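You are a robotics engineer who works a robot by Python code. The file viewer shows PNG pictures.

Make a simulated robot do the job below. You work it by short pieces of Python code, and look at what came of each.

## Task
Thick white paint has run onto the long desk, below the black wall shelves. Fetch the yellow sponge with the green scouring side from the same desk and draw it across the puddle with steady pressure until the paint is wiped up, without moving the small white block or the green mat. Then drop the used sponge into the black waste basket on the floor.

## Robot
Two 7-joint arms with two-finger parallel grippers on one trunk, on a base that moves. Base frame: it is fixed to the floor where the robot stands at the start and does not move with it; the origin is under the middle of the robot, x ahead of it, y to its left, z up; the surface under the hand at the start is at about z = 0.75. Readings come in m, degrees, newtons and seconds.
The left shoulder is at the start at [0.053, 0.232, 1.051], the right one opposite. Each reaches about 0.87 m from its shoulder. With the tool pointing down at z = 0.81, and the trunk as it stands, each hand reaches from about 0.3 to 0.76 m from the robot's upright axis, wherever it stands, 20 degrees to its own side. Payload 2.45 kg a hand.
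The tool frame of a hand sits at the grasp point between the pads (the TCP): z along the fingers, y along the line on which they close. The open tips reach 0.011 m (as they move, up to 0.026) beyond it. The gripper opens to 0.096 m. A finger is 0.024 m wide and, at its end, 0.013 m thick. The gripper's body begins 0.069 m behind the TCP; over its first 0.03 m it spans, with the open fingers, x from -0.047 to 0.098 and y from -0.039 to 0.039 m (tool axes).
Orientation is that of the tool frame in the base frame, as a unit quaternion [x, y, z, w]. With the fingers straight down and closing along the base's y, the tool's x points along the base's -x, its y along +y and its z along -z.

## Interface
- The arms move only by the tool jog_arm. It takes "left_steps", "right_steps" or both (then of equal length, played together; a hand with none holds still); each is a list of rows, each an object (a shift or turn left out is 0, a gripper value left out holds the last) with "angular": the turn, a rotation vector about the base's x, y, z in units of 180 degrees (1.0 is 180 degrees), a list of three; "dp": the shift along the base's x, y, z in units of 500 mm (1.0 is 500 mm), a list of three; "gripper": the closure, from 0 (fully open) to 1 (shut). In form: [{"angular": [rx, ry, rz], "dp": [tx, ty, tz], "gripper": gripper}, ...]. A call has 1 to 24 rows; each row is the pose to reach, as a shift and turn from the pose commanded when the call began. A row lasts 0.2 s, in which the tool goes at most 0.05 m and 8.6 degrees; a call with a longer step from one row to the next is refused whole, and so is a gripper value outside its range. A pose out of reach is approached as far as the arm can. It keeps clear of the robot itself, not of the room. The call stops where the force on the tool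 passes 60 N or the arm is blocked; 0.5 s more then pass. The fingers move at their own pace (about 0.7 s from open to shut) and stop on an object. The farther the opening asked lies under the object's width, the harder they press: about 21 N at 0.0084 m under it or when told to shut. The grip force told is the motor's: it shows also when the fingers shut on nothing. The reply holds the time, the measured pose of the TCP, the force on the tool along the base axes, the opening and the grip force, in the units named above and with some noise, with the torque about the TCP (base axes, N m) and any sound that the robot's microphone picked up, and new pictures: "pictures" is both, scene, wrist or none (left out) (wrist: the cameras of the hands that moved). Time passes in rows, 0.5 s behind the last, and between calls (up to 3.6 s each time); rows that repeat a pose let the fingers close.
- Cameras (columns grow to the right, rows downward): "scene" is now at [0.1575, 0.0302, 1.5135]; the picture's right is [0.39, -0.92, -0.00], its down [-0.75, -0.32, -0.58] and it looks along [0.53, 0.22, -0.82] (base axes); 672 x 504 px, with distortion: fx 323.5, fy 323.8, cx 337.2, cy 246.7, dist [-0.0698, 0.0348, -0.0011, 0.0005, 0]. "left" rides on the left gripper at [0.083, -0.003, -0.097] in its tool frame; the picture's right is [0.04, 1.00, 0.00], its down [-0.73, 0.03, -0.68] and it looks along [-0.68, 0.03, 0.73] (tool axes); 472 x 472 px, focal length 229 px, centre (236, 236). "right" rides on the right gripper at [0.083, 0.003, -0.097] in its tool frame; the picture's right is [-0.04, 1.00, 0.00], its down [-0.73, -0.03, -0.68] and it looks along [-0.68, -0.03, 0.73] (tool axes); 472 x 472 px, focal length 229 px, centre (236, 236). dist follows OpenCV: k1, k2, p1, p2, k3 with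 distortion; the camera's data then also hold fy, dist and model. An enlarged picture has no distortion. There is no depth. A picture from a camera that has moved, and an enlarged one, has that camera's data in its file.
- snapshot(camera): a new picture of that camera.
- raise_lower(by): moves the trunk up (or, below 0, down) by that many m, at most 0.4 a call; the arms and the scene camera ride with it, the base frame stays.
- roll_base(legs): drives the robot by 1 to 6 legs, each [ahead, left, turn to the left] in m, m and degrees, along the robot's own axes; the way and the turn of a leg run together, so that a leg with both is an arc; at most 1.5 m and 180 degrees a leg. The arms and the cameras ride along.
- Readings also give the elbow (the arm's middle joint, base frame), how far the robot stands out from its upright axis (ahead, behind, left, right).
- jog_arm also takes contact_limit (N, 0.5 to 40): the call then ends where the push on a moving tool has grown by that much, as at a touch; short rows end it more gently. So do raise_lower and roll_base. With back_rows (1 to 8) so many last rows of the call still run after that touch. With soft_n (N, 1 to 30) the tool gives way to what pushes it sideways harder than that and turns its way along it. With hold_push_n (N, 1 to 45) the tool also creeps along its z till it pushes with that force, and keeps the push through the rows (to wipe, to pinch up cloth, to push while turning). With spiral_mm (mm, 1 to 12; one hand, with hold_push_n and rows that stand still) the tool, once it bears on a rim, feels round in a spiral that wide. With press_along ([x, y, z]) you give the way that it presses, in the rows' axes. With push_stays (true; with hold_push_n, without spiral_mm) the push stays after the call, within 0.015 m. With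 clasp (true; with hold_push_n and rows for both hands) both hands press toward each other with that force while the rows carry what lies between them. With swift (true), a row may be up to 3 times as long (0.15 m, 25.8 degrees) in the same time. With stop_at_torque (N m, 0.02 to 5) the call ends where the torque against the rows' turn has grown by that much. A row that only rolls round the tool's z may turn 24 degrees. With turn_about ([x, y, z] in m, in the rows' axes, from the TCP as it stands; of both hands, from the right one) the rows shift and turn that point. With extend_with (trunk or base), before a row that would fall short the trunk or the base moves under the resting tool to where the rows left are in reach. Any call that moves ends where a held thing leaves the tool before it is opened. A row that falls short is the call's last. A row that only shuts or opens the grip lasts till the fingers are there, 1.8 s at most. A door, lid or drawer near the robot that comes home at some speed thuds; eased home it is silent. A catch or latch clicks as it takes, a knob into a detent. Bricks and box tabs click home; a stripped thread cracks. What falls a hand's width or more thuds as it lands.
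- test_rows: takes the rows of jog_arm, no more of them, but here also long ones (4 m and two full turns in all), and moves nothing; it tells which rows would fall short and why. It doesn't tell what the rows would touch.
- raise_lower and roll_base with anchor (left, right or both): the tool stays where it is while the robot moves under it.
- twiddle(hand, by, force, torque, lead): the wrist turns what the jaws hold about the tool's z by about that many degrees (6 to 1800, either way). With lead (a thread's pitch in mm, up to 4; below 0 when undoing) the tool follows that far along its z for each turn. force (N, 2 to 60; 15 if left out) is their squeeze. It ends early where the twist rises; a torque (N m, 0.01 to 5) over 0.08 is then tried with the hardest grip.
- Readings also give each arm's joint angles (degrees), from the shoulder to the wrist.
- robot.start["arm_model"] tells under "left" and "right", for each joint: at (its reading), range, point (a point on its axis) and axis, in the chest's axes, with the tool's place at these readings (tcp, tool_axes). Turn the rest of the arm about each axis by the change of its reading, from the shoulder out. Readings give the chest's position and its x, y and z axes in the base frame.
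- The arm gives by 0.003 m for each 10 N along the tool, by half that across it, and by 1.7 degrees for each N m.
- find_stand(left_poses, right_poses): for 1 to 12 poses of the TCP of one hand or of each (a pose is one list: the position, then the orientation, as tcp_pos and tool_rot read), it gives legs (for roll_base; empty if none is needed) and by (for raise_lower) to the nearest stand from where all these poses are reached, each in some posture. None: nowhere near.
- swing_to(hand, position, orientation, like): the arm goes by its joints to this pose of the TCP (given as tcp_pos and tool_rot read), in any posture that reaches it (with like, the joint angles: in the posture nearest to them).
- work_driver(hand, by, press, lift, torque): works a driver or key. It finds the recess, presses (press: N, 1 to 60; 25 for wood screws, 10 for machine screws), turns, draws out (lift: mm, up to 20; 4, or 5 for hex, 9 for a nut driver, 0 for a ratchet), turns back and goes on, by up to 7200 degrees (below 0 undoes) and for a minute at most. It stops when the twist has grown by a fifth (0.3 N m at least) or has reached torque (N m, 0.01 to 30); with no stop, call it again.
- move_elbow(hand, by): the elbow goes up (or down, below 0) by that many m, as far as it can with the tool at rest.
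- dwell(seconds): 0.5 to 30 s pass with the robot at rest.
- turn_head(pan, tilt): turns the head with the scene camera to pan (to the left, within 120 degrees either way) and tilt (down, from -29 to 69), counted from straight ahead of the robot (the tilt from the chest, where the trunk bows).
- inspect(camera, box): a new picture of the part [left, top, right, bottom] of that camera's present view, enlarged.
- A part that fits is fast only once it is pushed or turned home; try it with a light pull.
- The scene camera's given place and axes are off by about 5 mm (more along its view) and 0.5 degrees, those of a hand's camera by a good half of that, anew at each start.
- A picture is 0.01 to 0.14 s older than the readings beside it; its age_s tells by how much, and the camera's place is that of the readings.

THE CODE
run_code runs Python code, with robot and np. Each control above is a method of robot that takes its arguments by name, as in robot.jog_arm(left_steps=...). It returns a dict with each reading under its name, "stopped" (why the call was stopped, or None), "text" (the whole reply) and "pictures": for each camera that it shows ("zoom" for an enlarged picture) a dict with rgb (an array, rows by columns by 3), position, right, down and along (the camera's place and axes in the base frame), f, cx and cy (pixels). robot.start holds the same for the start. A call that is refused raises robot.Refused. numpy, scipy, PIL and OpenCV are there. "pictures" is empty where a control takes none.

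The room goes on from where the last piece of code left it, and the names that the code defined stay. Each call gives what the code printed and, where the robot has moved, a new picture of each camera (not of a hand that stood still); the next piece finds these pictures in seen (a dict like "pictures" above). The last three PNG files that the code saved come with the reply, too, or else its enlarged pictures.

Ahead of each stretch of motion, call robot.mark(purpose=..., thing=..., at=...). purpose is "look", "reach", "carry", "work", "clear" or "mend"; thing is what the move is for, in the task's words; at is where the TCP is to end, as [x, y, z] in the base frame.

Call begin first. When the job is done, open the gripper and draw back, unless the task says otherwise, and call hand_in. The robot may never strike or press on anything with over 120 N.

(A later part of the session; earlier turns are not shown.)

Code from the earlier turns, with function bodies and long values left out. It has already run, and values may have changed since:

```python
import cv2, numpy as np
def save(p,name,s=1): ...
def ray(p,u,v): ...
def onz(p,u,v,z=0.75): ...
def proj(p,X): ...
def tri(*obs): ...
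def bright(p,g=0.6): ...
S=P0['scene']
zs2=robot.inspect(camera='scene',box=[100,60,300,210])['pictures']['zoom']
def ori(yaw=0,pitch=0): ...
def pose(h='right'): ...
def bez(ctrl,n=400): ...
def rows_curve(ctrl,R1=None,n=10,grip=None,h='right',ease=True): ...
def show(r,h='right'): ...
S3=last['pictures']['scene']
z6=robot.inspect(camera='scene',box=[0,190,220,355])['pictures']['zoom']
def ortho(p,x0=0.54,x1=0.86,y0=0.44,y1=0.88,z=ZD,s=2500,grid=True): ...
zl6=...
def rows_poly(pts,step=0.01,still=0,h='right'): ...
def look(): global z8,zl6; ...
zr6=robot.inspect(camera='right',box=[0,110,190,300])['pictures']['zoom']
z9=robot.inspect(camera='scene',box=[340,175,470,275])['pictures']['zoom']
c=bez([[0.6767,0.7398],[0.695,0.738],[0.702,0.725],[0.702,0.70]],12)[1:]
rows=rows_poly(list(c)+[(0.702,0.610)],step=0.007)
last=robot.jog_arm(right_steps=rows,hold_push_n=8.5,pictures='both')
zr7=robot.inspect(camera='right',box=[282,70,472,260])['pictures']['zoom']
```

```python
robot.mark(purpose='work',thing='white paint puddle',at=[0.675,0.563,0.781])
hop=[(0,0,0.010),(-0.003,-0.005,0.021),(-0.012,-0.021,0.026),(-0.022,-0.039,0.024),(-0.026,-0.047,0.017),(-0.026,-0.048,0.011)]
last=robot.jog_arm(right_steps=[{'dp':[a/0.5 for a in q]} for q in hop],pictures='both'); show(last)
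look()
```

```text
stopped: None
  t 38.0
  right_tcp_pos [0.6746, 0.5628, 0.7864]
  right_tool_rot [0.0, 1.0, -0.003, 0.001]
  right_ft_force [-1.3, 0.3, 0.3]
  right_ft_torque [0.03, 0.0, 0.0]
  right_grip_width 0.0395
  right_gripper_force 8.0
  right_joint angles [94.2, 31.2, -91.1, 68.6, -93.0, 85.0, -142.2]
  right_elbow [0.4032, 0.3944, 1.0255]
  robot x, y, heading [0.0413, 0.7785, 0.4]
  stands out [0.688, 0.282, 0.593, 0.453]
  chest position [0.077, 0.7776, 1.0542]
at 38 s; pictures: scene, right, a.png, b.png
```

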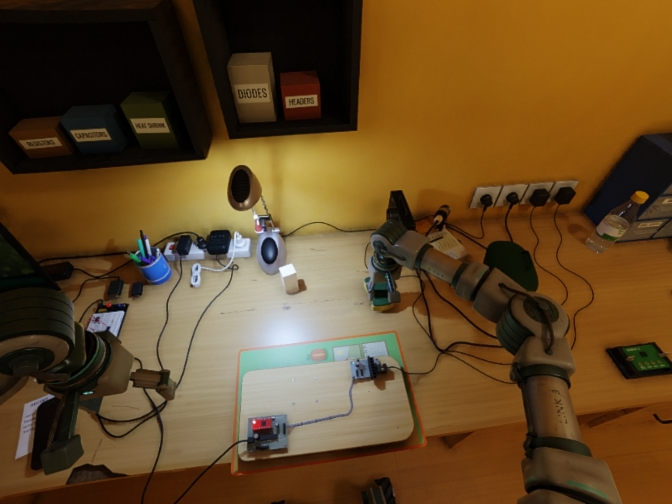

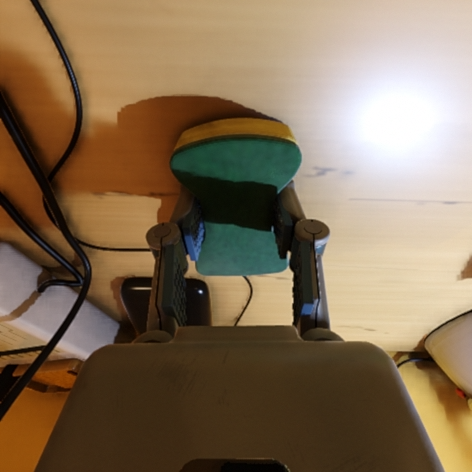

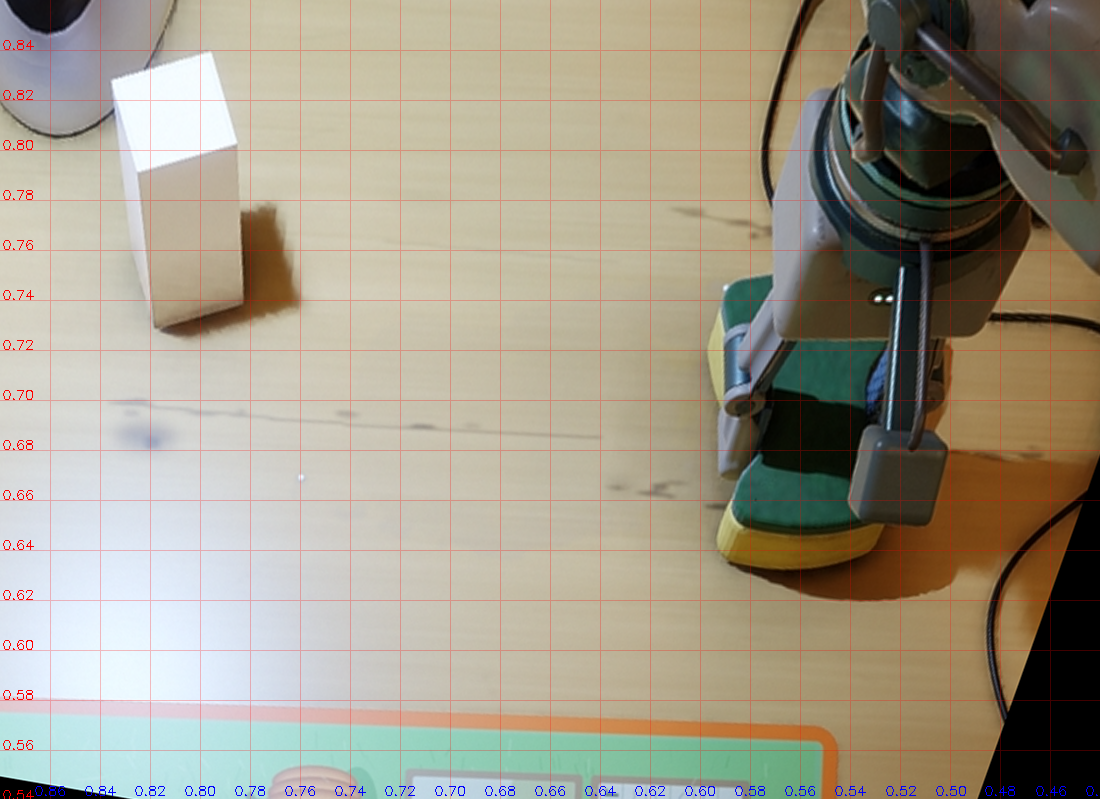

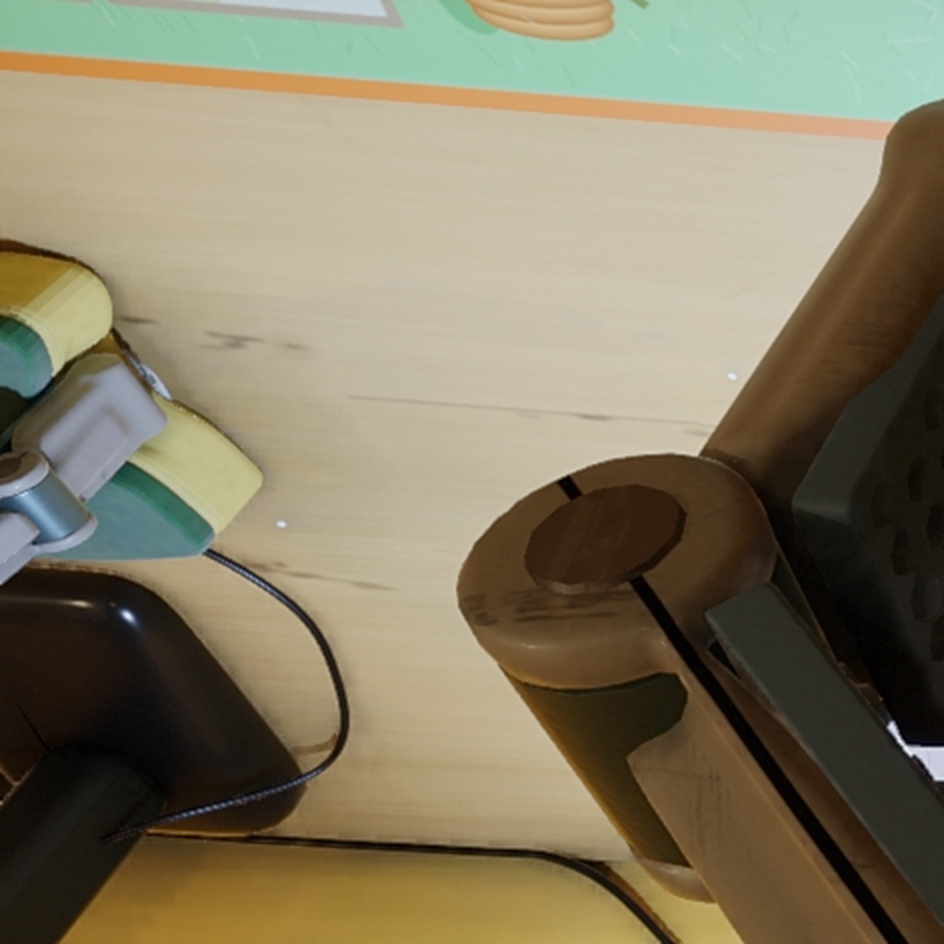

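```python
print('specks',onz(zl6,281/2,524/2,0.751),onz(zl6,732/2,376/2,0.751))
robot.mark(purpose='work',thing='white paint puddle',at=[0.666,0.758,0.780])
p0,_=pose()
P=np.array([p0[:2],(0.683,0.575),(0.696,0.597),(0.698,0.62),(0.684,0.68),(0.668,0.735),(0.665,0.762)])
s=np.r_[0,np.cumsum(np.linalg.norm(np.diff(P,axis=0),axis=1))]
st=np.array([0,0,3,4,5,6,7,8,9,10,11,12,13,13,13,13,13,13,13,12,11,9,7,5.]);st=np.cumsum(st)/st.sum()*s[-1]
rows=[{'dp':[(np.interp(a,s,P[:,0])-p0[0])/0.5,(np.interp(a,s,P[:,1])-p0[1])/0.5,0]} for a in st]
last=robot.jog_arm(right_steps=rows,hold_push_n=8,pictures='both'); show(last)
look()
zr6=robot.inspect(camera='right',box=[0,110,190,300])['pictures']['zoom']; save(zr6,'c.png',2)
```

```text
specks [0.7419 0.5858 0.751 ] [0.6691 0.7566 0.751 ]
stopped: None
  t 43.6
  right_tcp_pos [0.6653, 0.7597, 0.7799]
  right_tool_rot [0.002, 1.0, -0.006, 0.002]
  right_ft_force [1.1, -4.9, 8.7]
  right_ft_torque [-0.2, -0.03, 0.0]
  right_grip_width 0.04
  right_gripper_force 9.7
  right_joint angles [93.5, 6.2, -91.4, 55.8, -94.3, 85.4, -129.6]
  right_elbow [0.436, 0.5394, 1.0181]
  robot x, y, heading [0.0413, 0.7785, 0.4]
  stands out [0.68, 0.282, 0.593, 0.308]
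  chest position [0.0757, 0.7784, 1.0546]
at 44 s; pictures: scene, right, a.png, b.png, c.png
```

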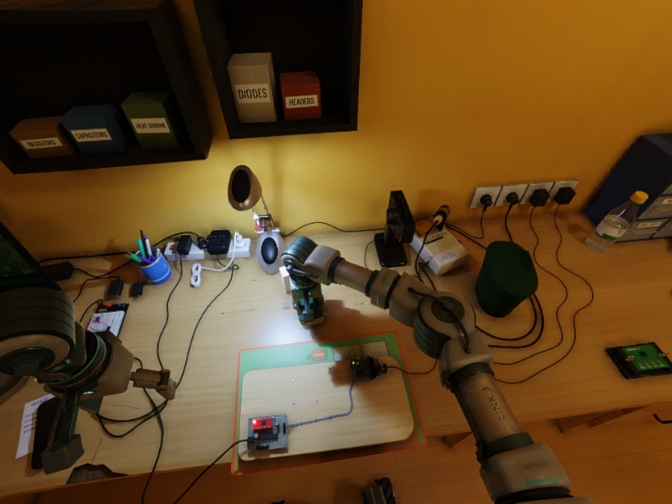

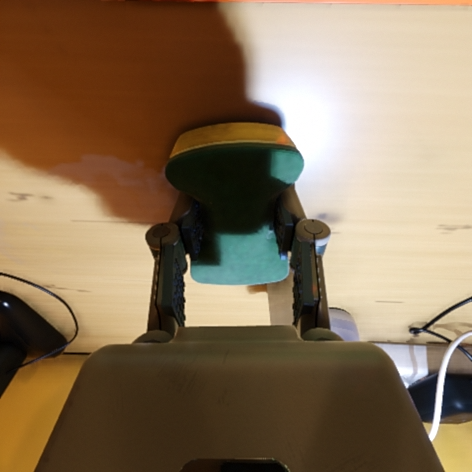

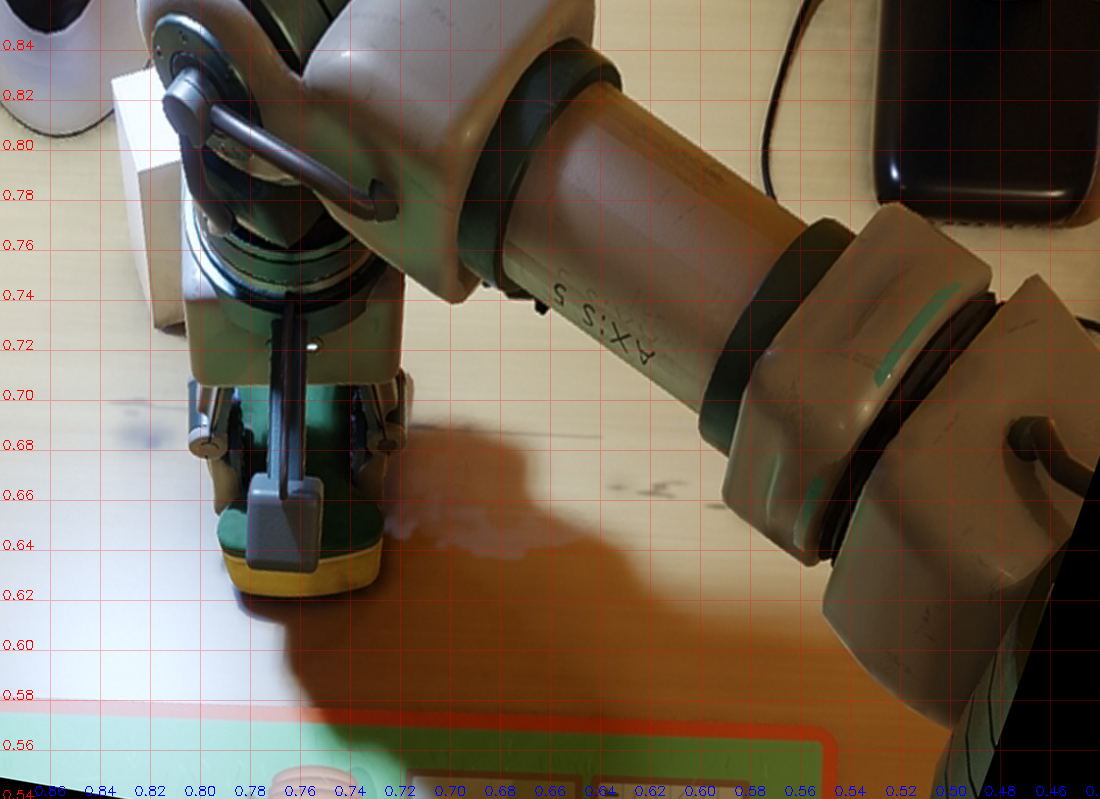

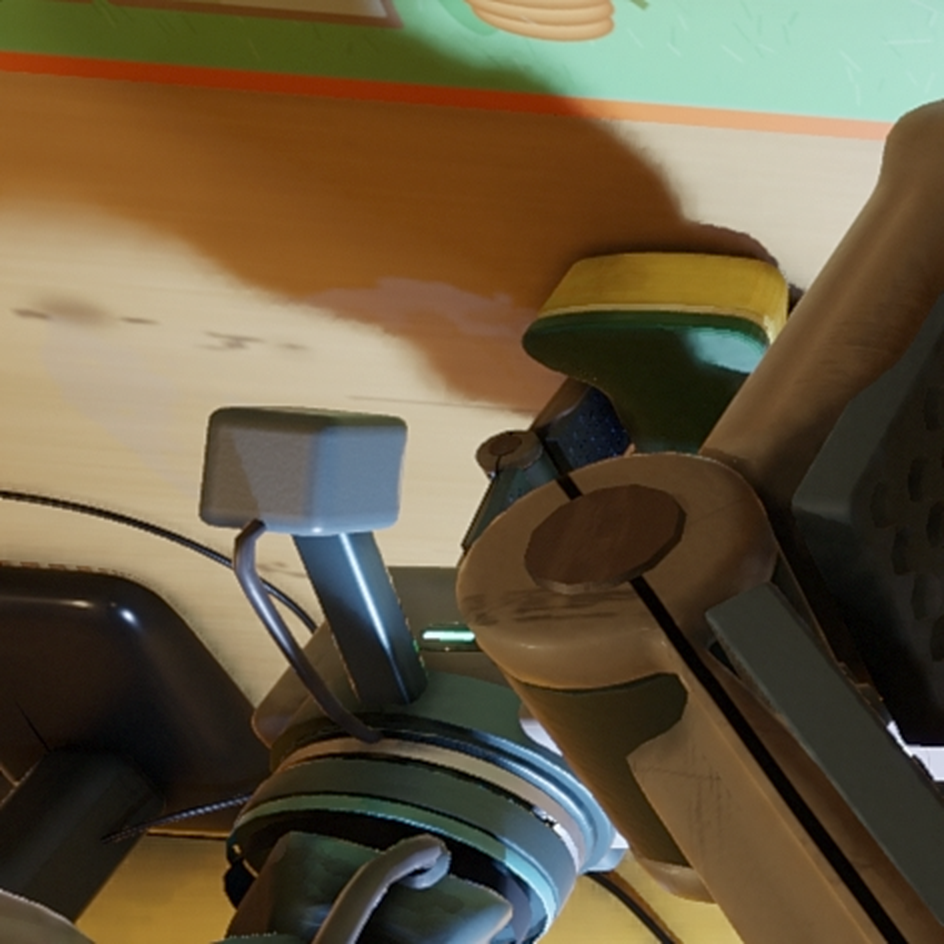

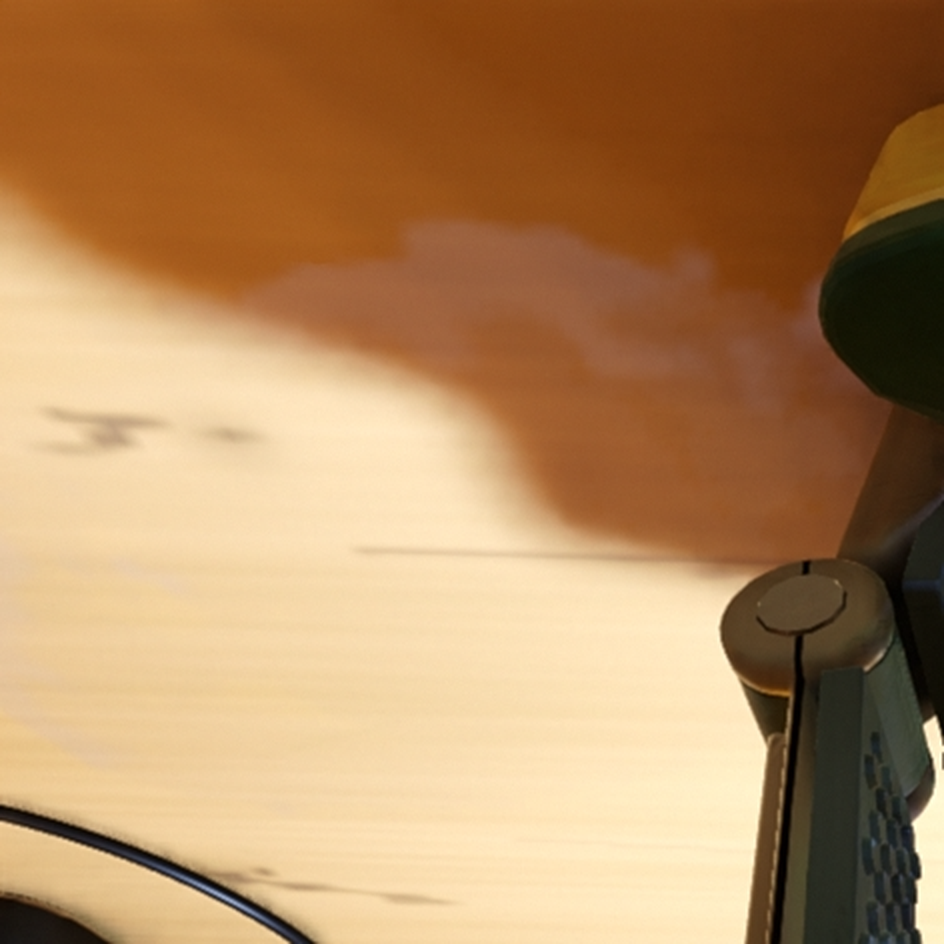

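```python
robot.mark(purpose='carry',thing='used sponge',at=[0.50,0.586,0.98])
rows=rows_curve([[0.665,0.758,0.83],[0.615,0.68,0.875]],ori(0),n=6)
last=robot.jog_arm(right_steps=rows,pictures='both'); show(last)
look()
```

```text
stopped: None
  t 45.3
  right_tcp_pos [0.6134, 0.6838, 0.8717]
  right_tool_rot [0.0, 1.0, 0.004, -0.001]
  right_ft_force [-0.5, 0.4, 0.5]
  right_ft_torque [0.01, -0.02, -0.01]
  right_grip_width 0.0393
  right_gripper_force 8.1
  right_joint angles [100.5, 25.1, -87.1, 82.7, -89.0, 93.1, -122.1]
  right_elbow [0.418, 0.4316, 1.0654]
  robot x, y, heading [0.0413, 0.7785, 0.4]
  stands out [0.629, 0.282, 0.593, 0.418]
  chest position [0.0779, 0.7787, 1.0537]
at 45 s; pictures: scene, right, a.png, b.png
```

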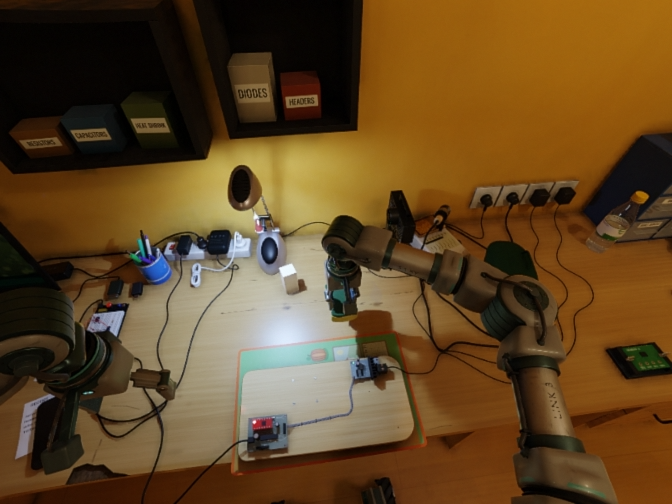

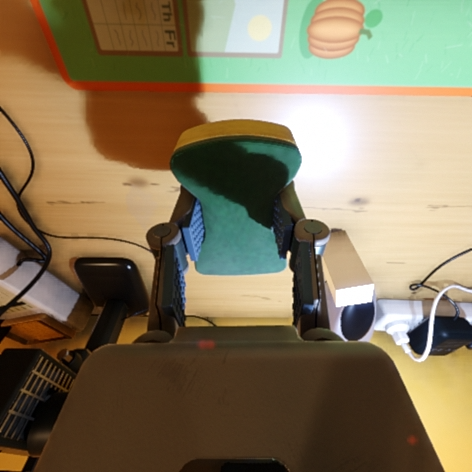

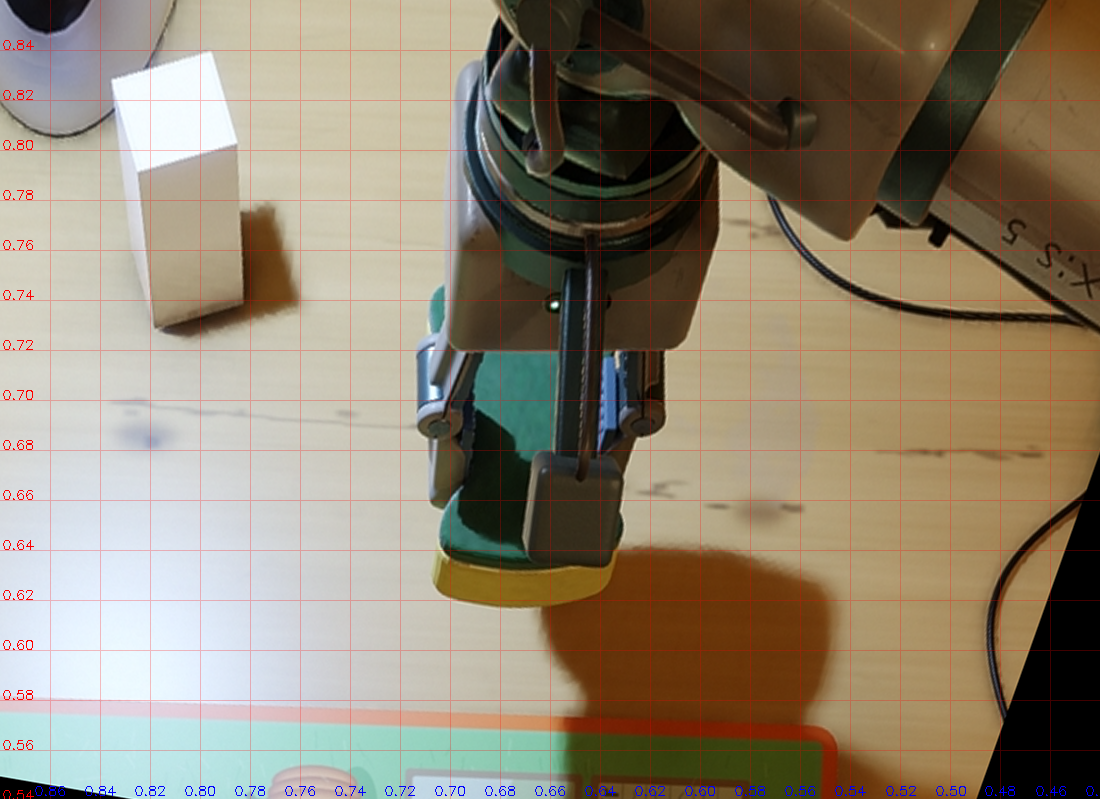

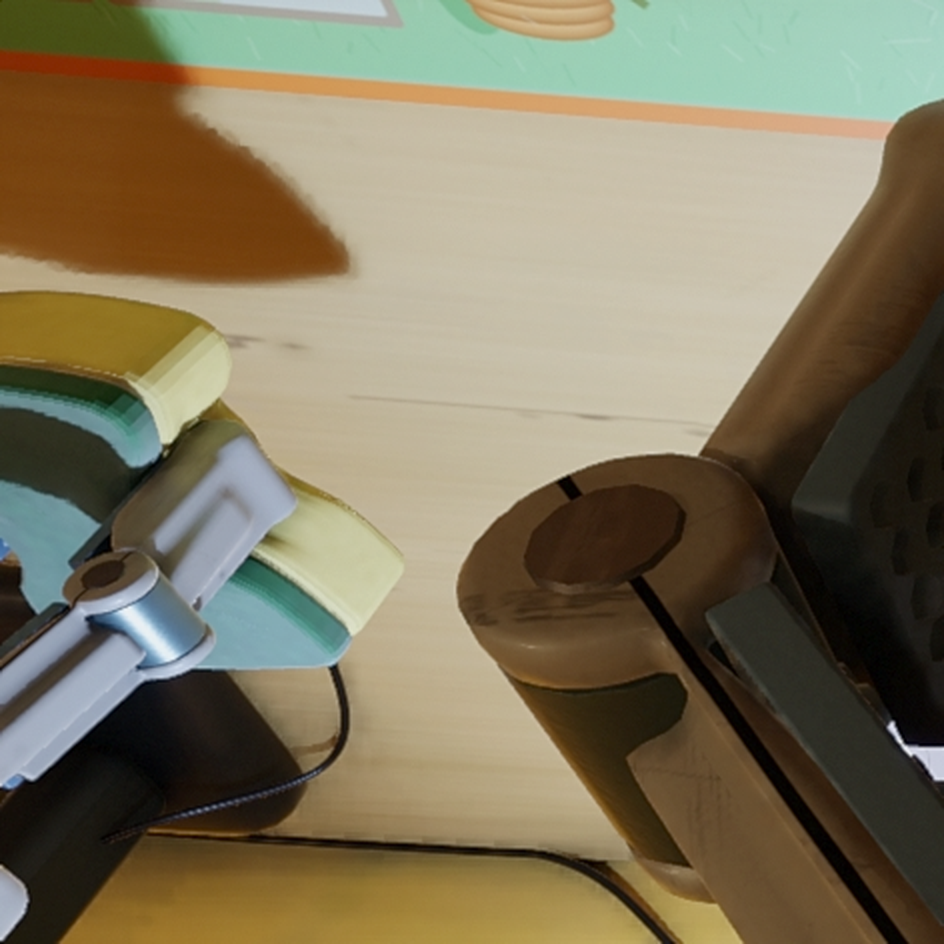

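```python
robot.mark(purpose='carry',thing='used sponge',at=[0.525,0.60,0.98])
rows=rows_curve([[0.57,0.64,0.93],[0.525,0.60,0.98]],ori(0),n=6)
last=robot.jog_arm(right_steps=rows,pictures='both'); show(last)
look()
S5=last['pictures']['scene']
print('handle',tri((S3,437,457),(S5,657,421)),tri((S,474,485),(S5,657,421)))
print('rim from S3',[onz(S3,*b,0.3) for b in [(628,350),(590,309),(605,367)]])
z10=robot.inspect(camera='scene',box=[520,370,672,484])['pictures']['zoom']; save(bright(z10,0.5),'c.png',1.5)
```

```text
stopped: None
  t 46.9
  right_tcp_pos [0.5259, 0.5997, 0.9777]
  right_tool_rot [-0.002, 1.0, 0.001, 0.0]
  right_ft_force [-0.4, 0.5, -0.3]
  right_ft_torque [-0.02, 0.01, -0.02]
  right_grip_width 0.0393
  right_gripper_force 8.0
  right_joint angles [109.1, 42.5, -80.0, 104.5, -78.5, 104.1, -115.8]
  right_elbow [0.3619, 0.3375, 1.1017]
  robot x, y, heading [0.0413, 0.7785, 0.4]
  stands out [0.537, 0.282, 0.593, 0.513]
  chest position [0.0767, 0.7788, 1.0548]
handle (array([ 0.2794, -0.3572,  0.329 ]), [0.0033161394888768267, 0.0033161394888768644]) (array([ 0.2803, -0.3716,  0.3135]), [0.0034315528827483666, 0.0034315528827483666])
rim from S3 [array([ 0.4832, -1.2675,  0.3   ]), array([ 0.6803, -1.246 ,  0.3   ]), array([ 0.439, -1.125,  0.3  ])]
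at 47 s; pictures: scene, right, a.png, b.png, c.png
```

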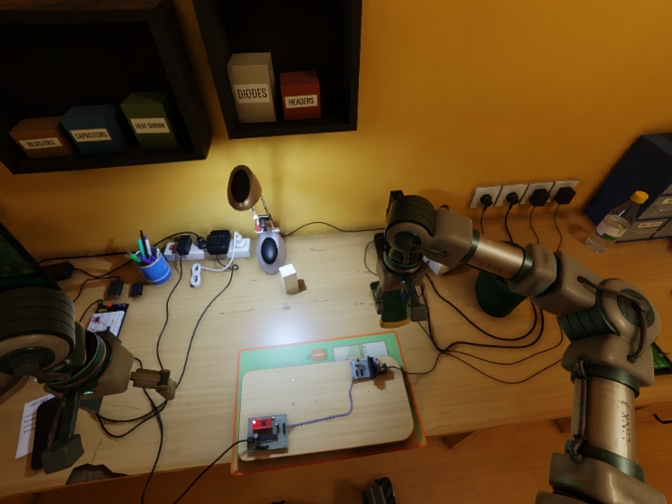

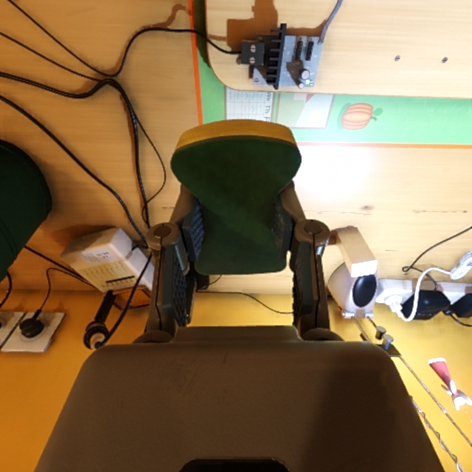

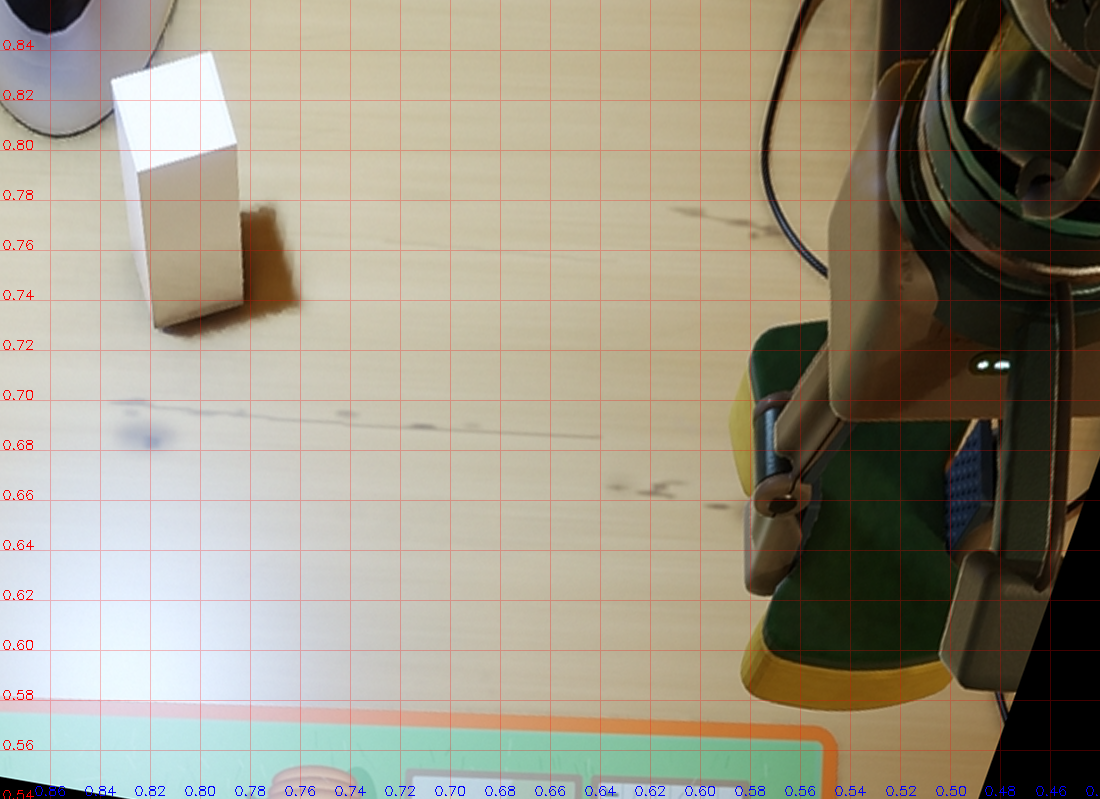

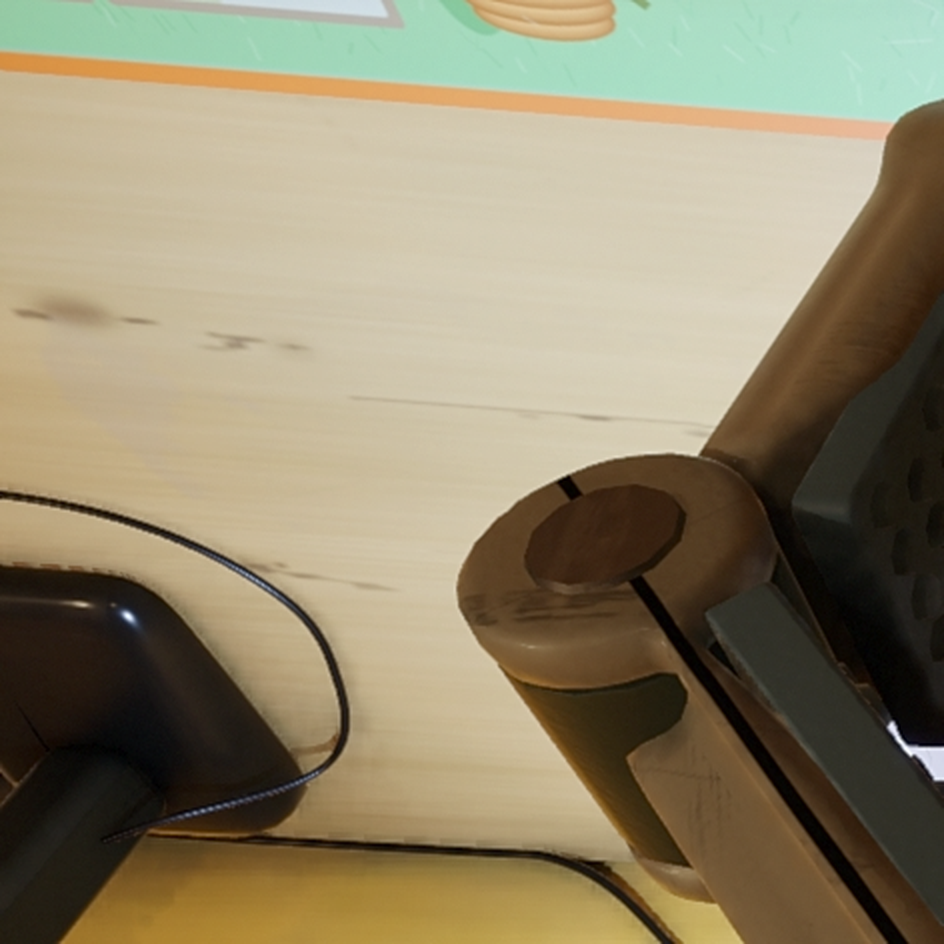

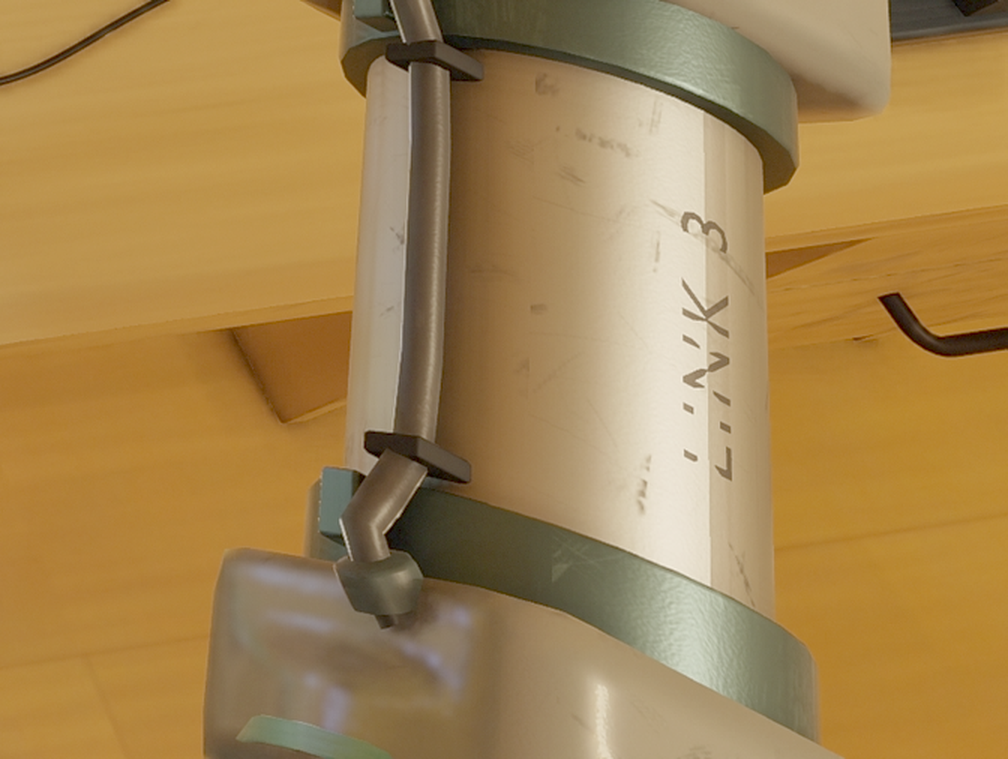

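```python
za=zl6
last=robot.dwell(seconds=3)
zb=robot.inspect(camera='left',box=[0,180,130,310])['pictures']['zoom']
def br(z):
    a=cv2.GaussianBlur(z['rgb'].astype('f4'),(0,0),1.5); return a[...,2]/a[...,0].clip(1)
for z in (za,zb):
    b=br(z); print(b[180:195,42:55].mean(), b[180:195,8:20].mean(), b[180:195,100:112].mean())
save(np.hstack([((br(z)-0.6)/0.35*255).clip(0,255).astype('u1') for z in (za,zb)]),'a.png',1.5)
save(zb,'b.png',2)
```

```text
0.6988467 0.61294156 0.72913456
0.6839612 0.61360484 0.7268904
at 50 s; pictures: scene, a.png, b.png
```

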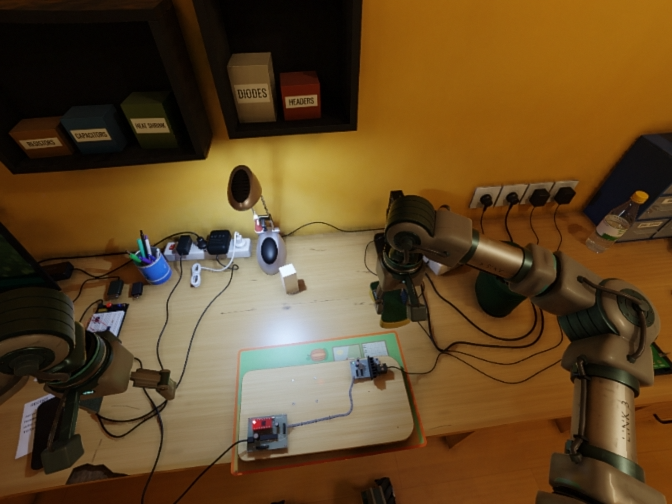

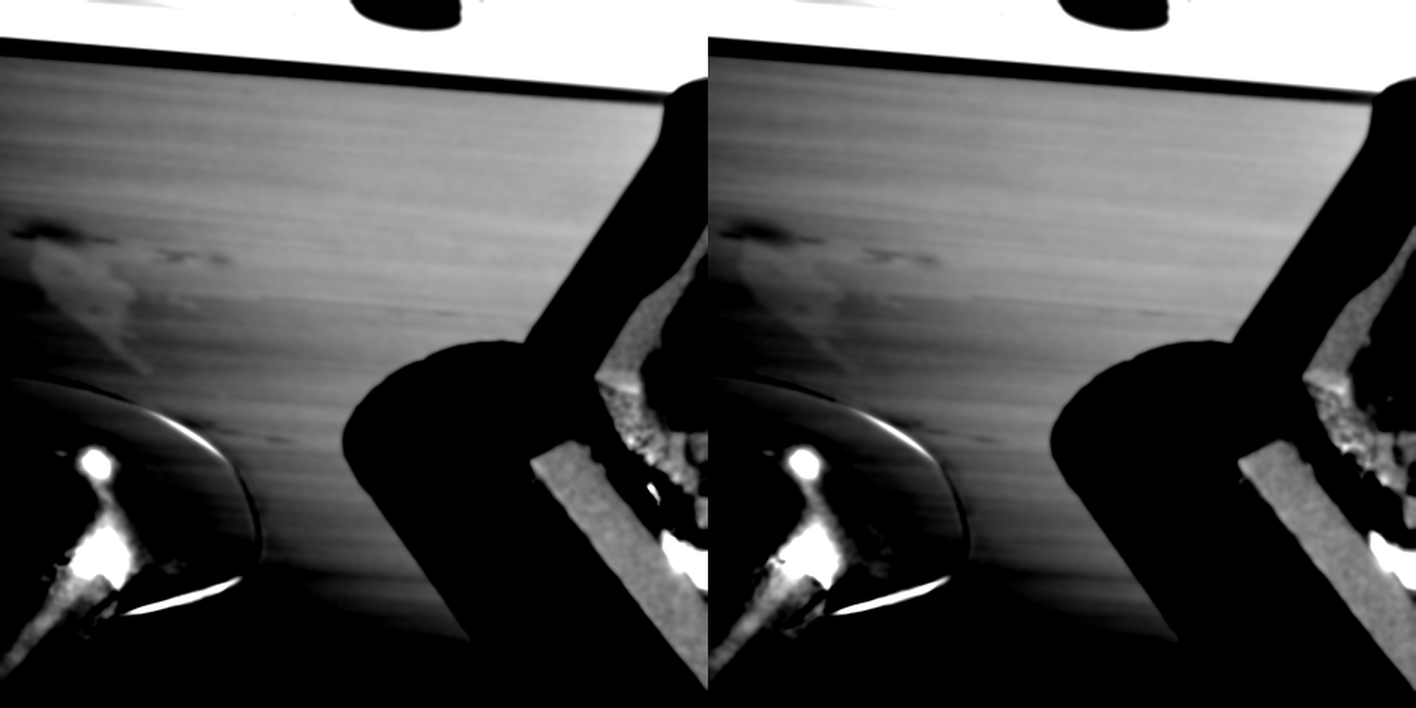

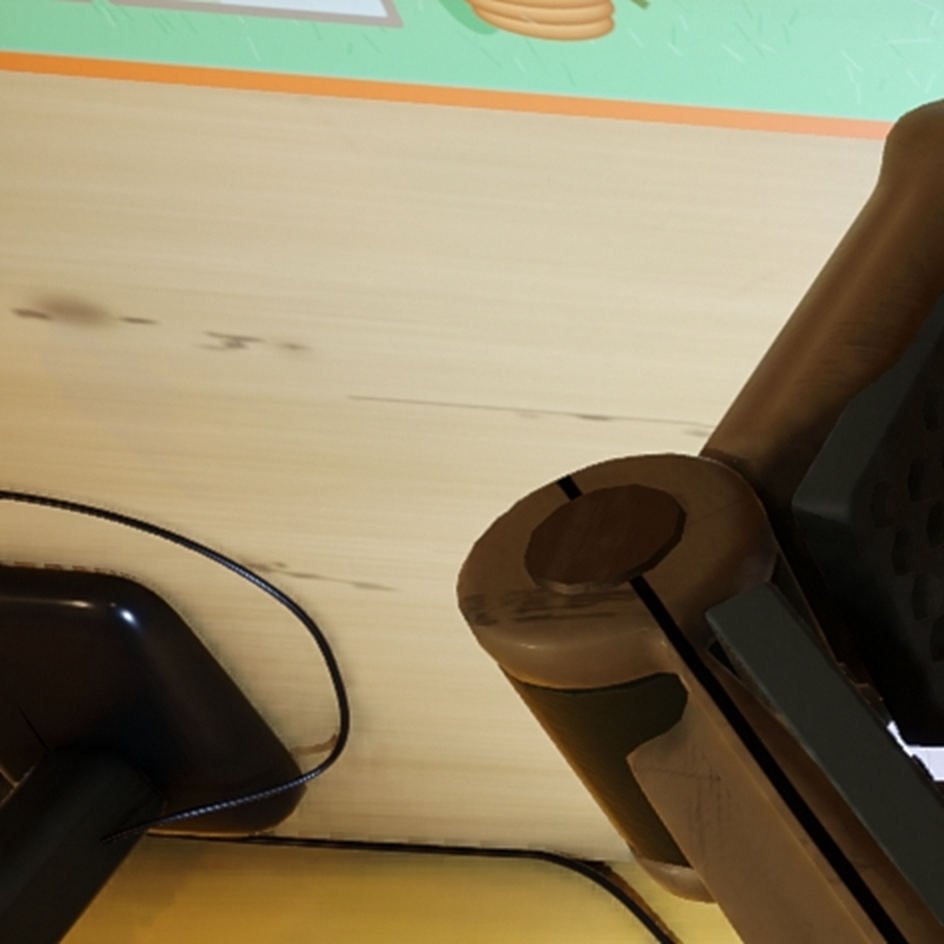

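```python
b=np.array(last['robot x, y, heading'][:2]); stand=np.array([-0.07,-0.67]); off=np.r_[b-stand,0]
for z,pit in [(0.50,-25),(0.46,-35),(0.46,-45),(0.42,-45),(0.5,-40)]:
    T=np.array([0.56,-1.15,z])+off
    rows=rows_curve([np.array([0.60,-0.98,0.95])+off,np.array([0.62,-1.13,0.72])+off,T],ori(-22,pit),n=20)
    print(z,pit,robot.test_rows(right_steps=rows)['text'])
print('wall from S3',onz(S3,672,436,0),onz(S3,600,372,0))
```

```text
0.5 -25 every row is in reach
0.46 -35 every row is in reach
0.46 -45 every row is in reach
0.42 -45 right hand would fall short: row 19, 20 (row 19: the arm is stretched; short by 0.02 m and 1.0 degrees; the last pose is in reach with the trunk moved by -0.1 m; with extend_with the robot looks for a place from which the rows are in reach)
0.5 -40 every row is in reach
wall from S3 [ 0.2035 -1.456  -0.    ] [ 0.4883 -1.3563  0.    ]
at 50 s; pictures: scene
```

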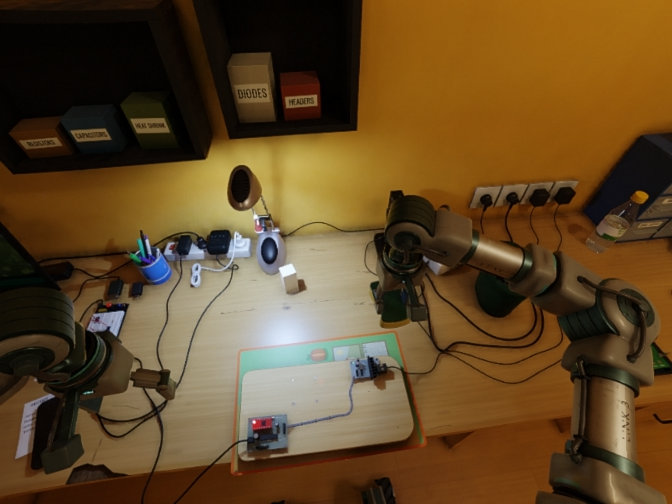

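```python
robot.mark(purpose='carry',thing='used sponge to the black waste basket',at=[0.56,-1.15,0.46])
robot.turn_head(pan=-32,tilt=48)
last=robot.roll_base(legs=[[-0.1214,-1.4477,0]]); show(last)
S6=last['pictures']['scene']; save(bright(S6,0.5),'a.png',2)
R6=robot.snapshot(camera='right')['pictures']['right']; save(bright(R6,0.5),'b.png',2)
L6=robot.snapshot(camera='left')['pictures']['left']; save(bright(L6,0.5),'c.png',2)
```

```text
stopped: None
  t 58.6
  right_tcp_pos [0.4248, -0.8338, 0.9787]
  right_tool_rot [-0.008, 1.0, 0.001, -0.001]
  right_ft_force [0.2, 0.0, 0.1]
  right_ft_torque [0.0, 0.01, -0.01]
  right_grip_width 0.0393
  right_gripper_force 7.3
  right_joint angles [109.1, 42.5, -80.0, 104.5, -78.6, 104.1, -115.8]
  right_elbow [0.2637, -1.1007, 1.104]
  robot x, y, heading [-0.0623, -0.6659, 1.1]
  stands out [0.537, 0.279, 0.593, 0.513]
  chest position [-0.0272, -0.6637, 1.0548]
at 59 s; pictures: scene, right, left, a.png, b.png, c.png
```

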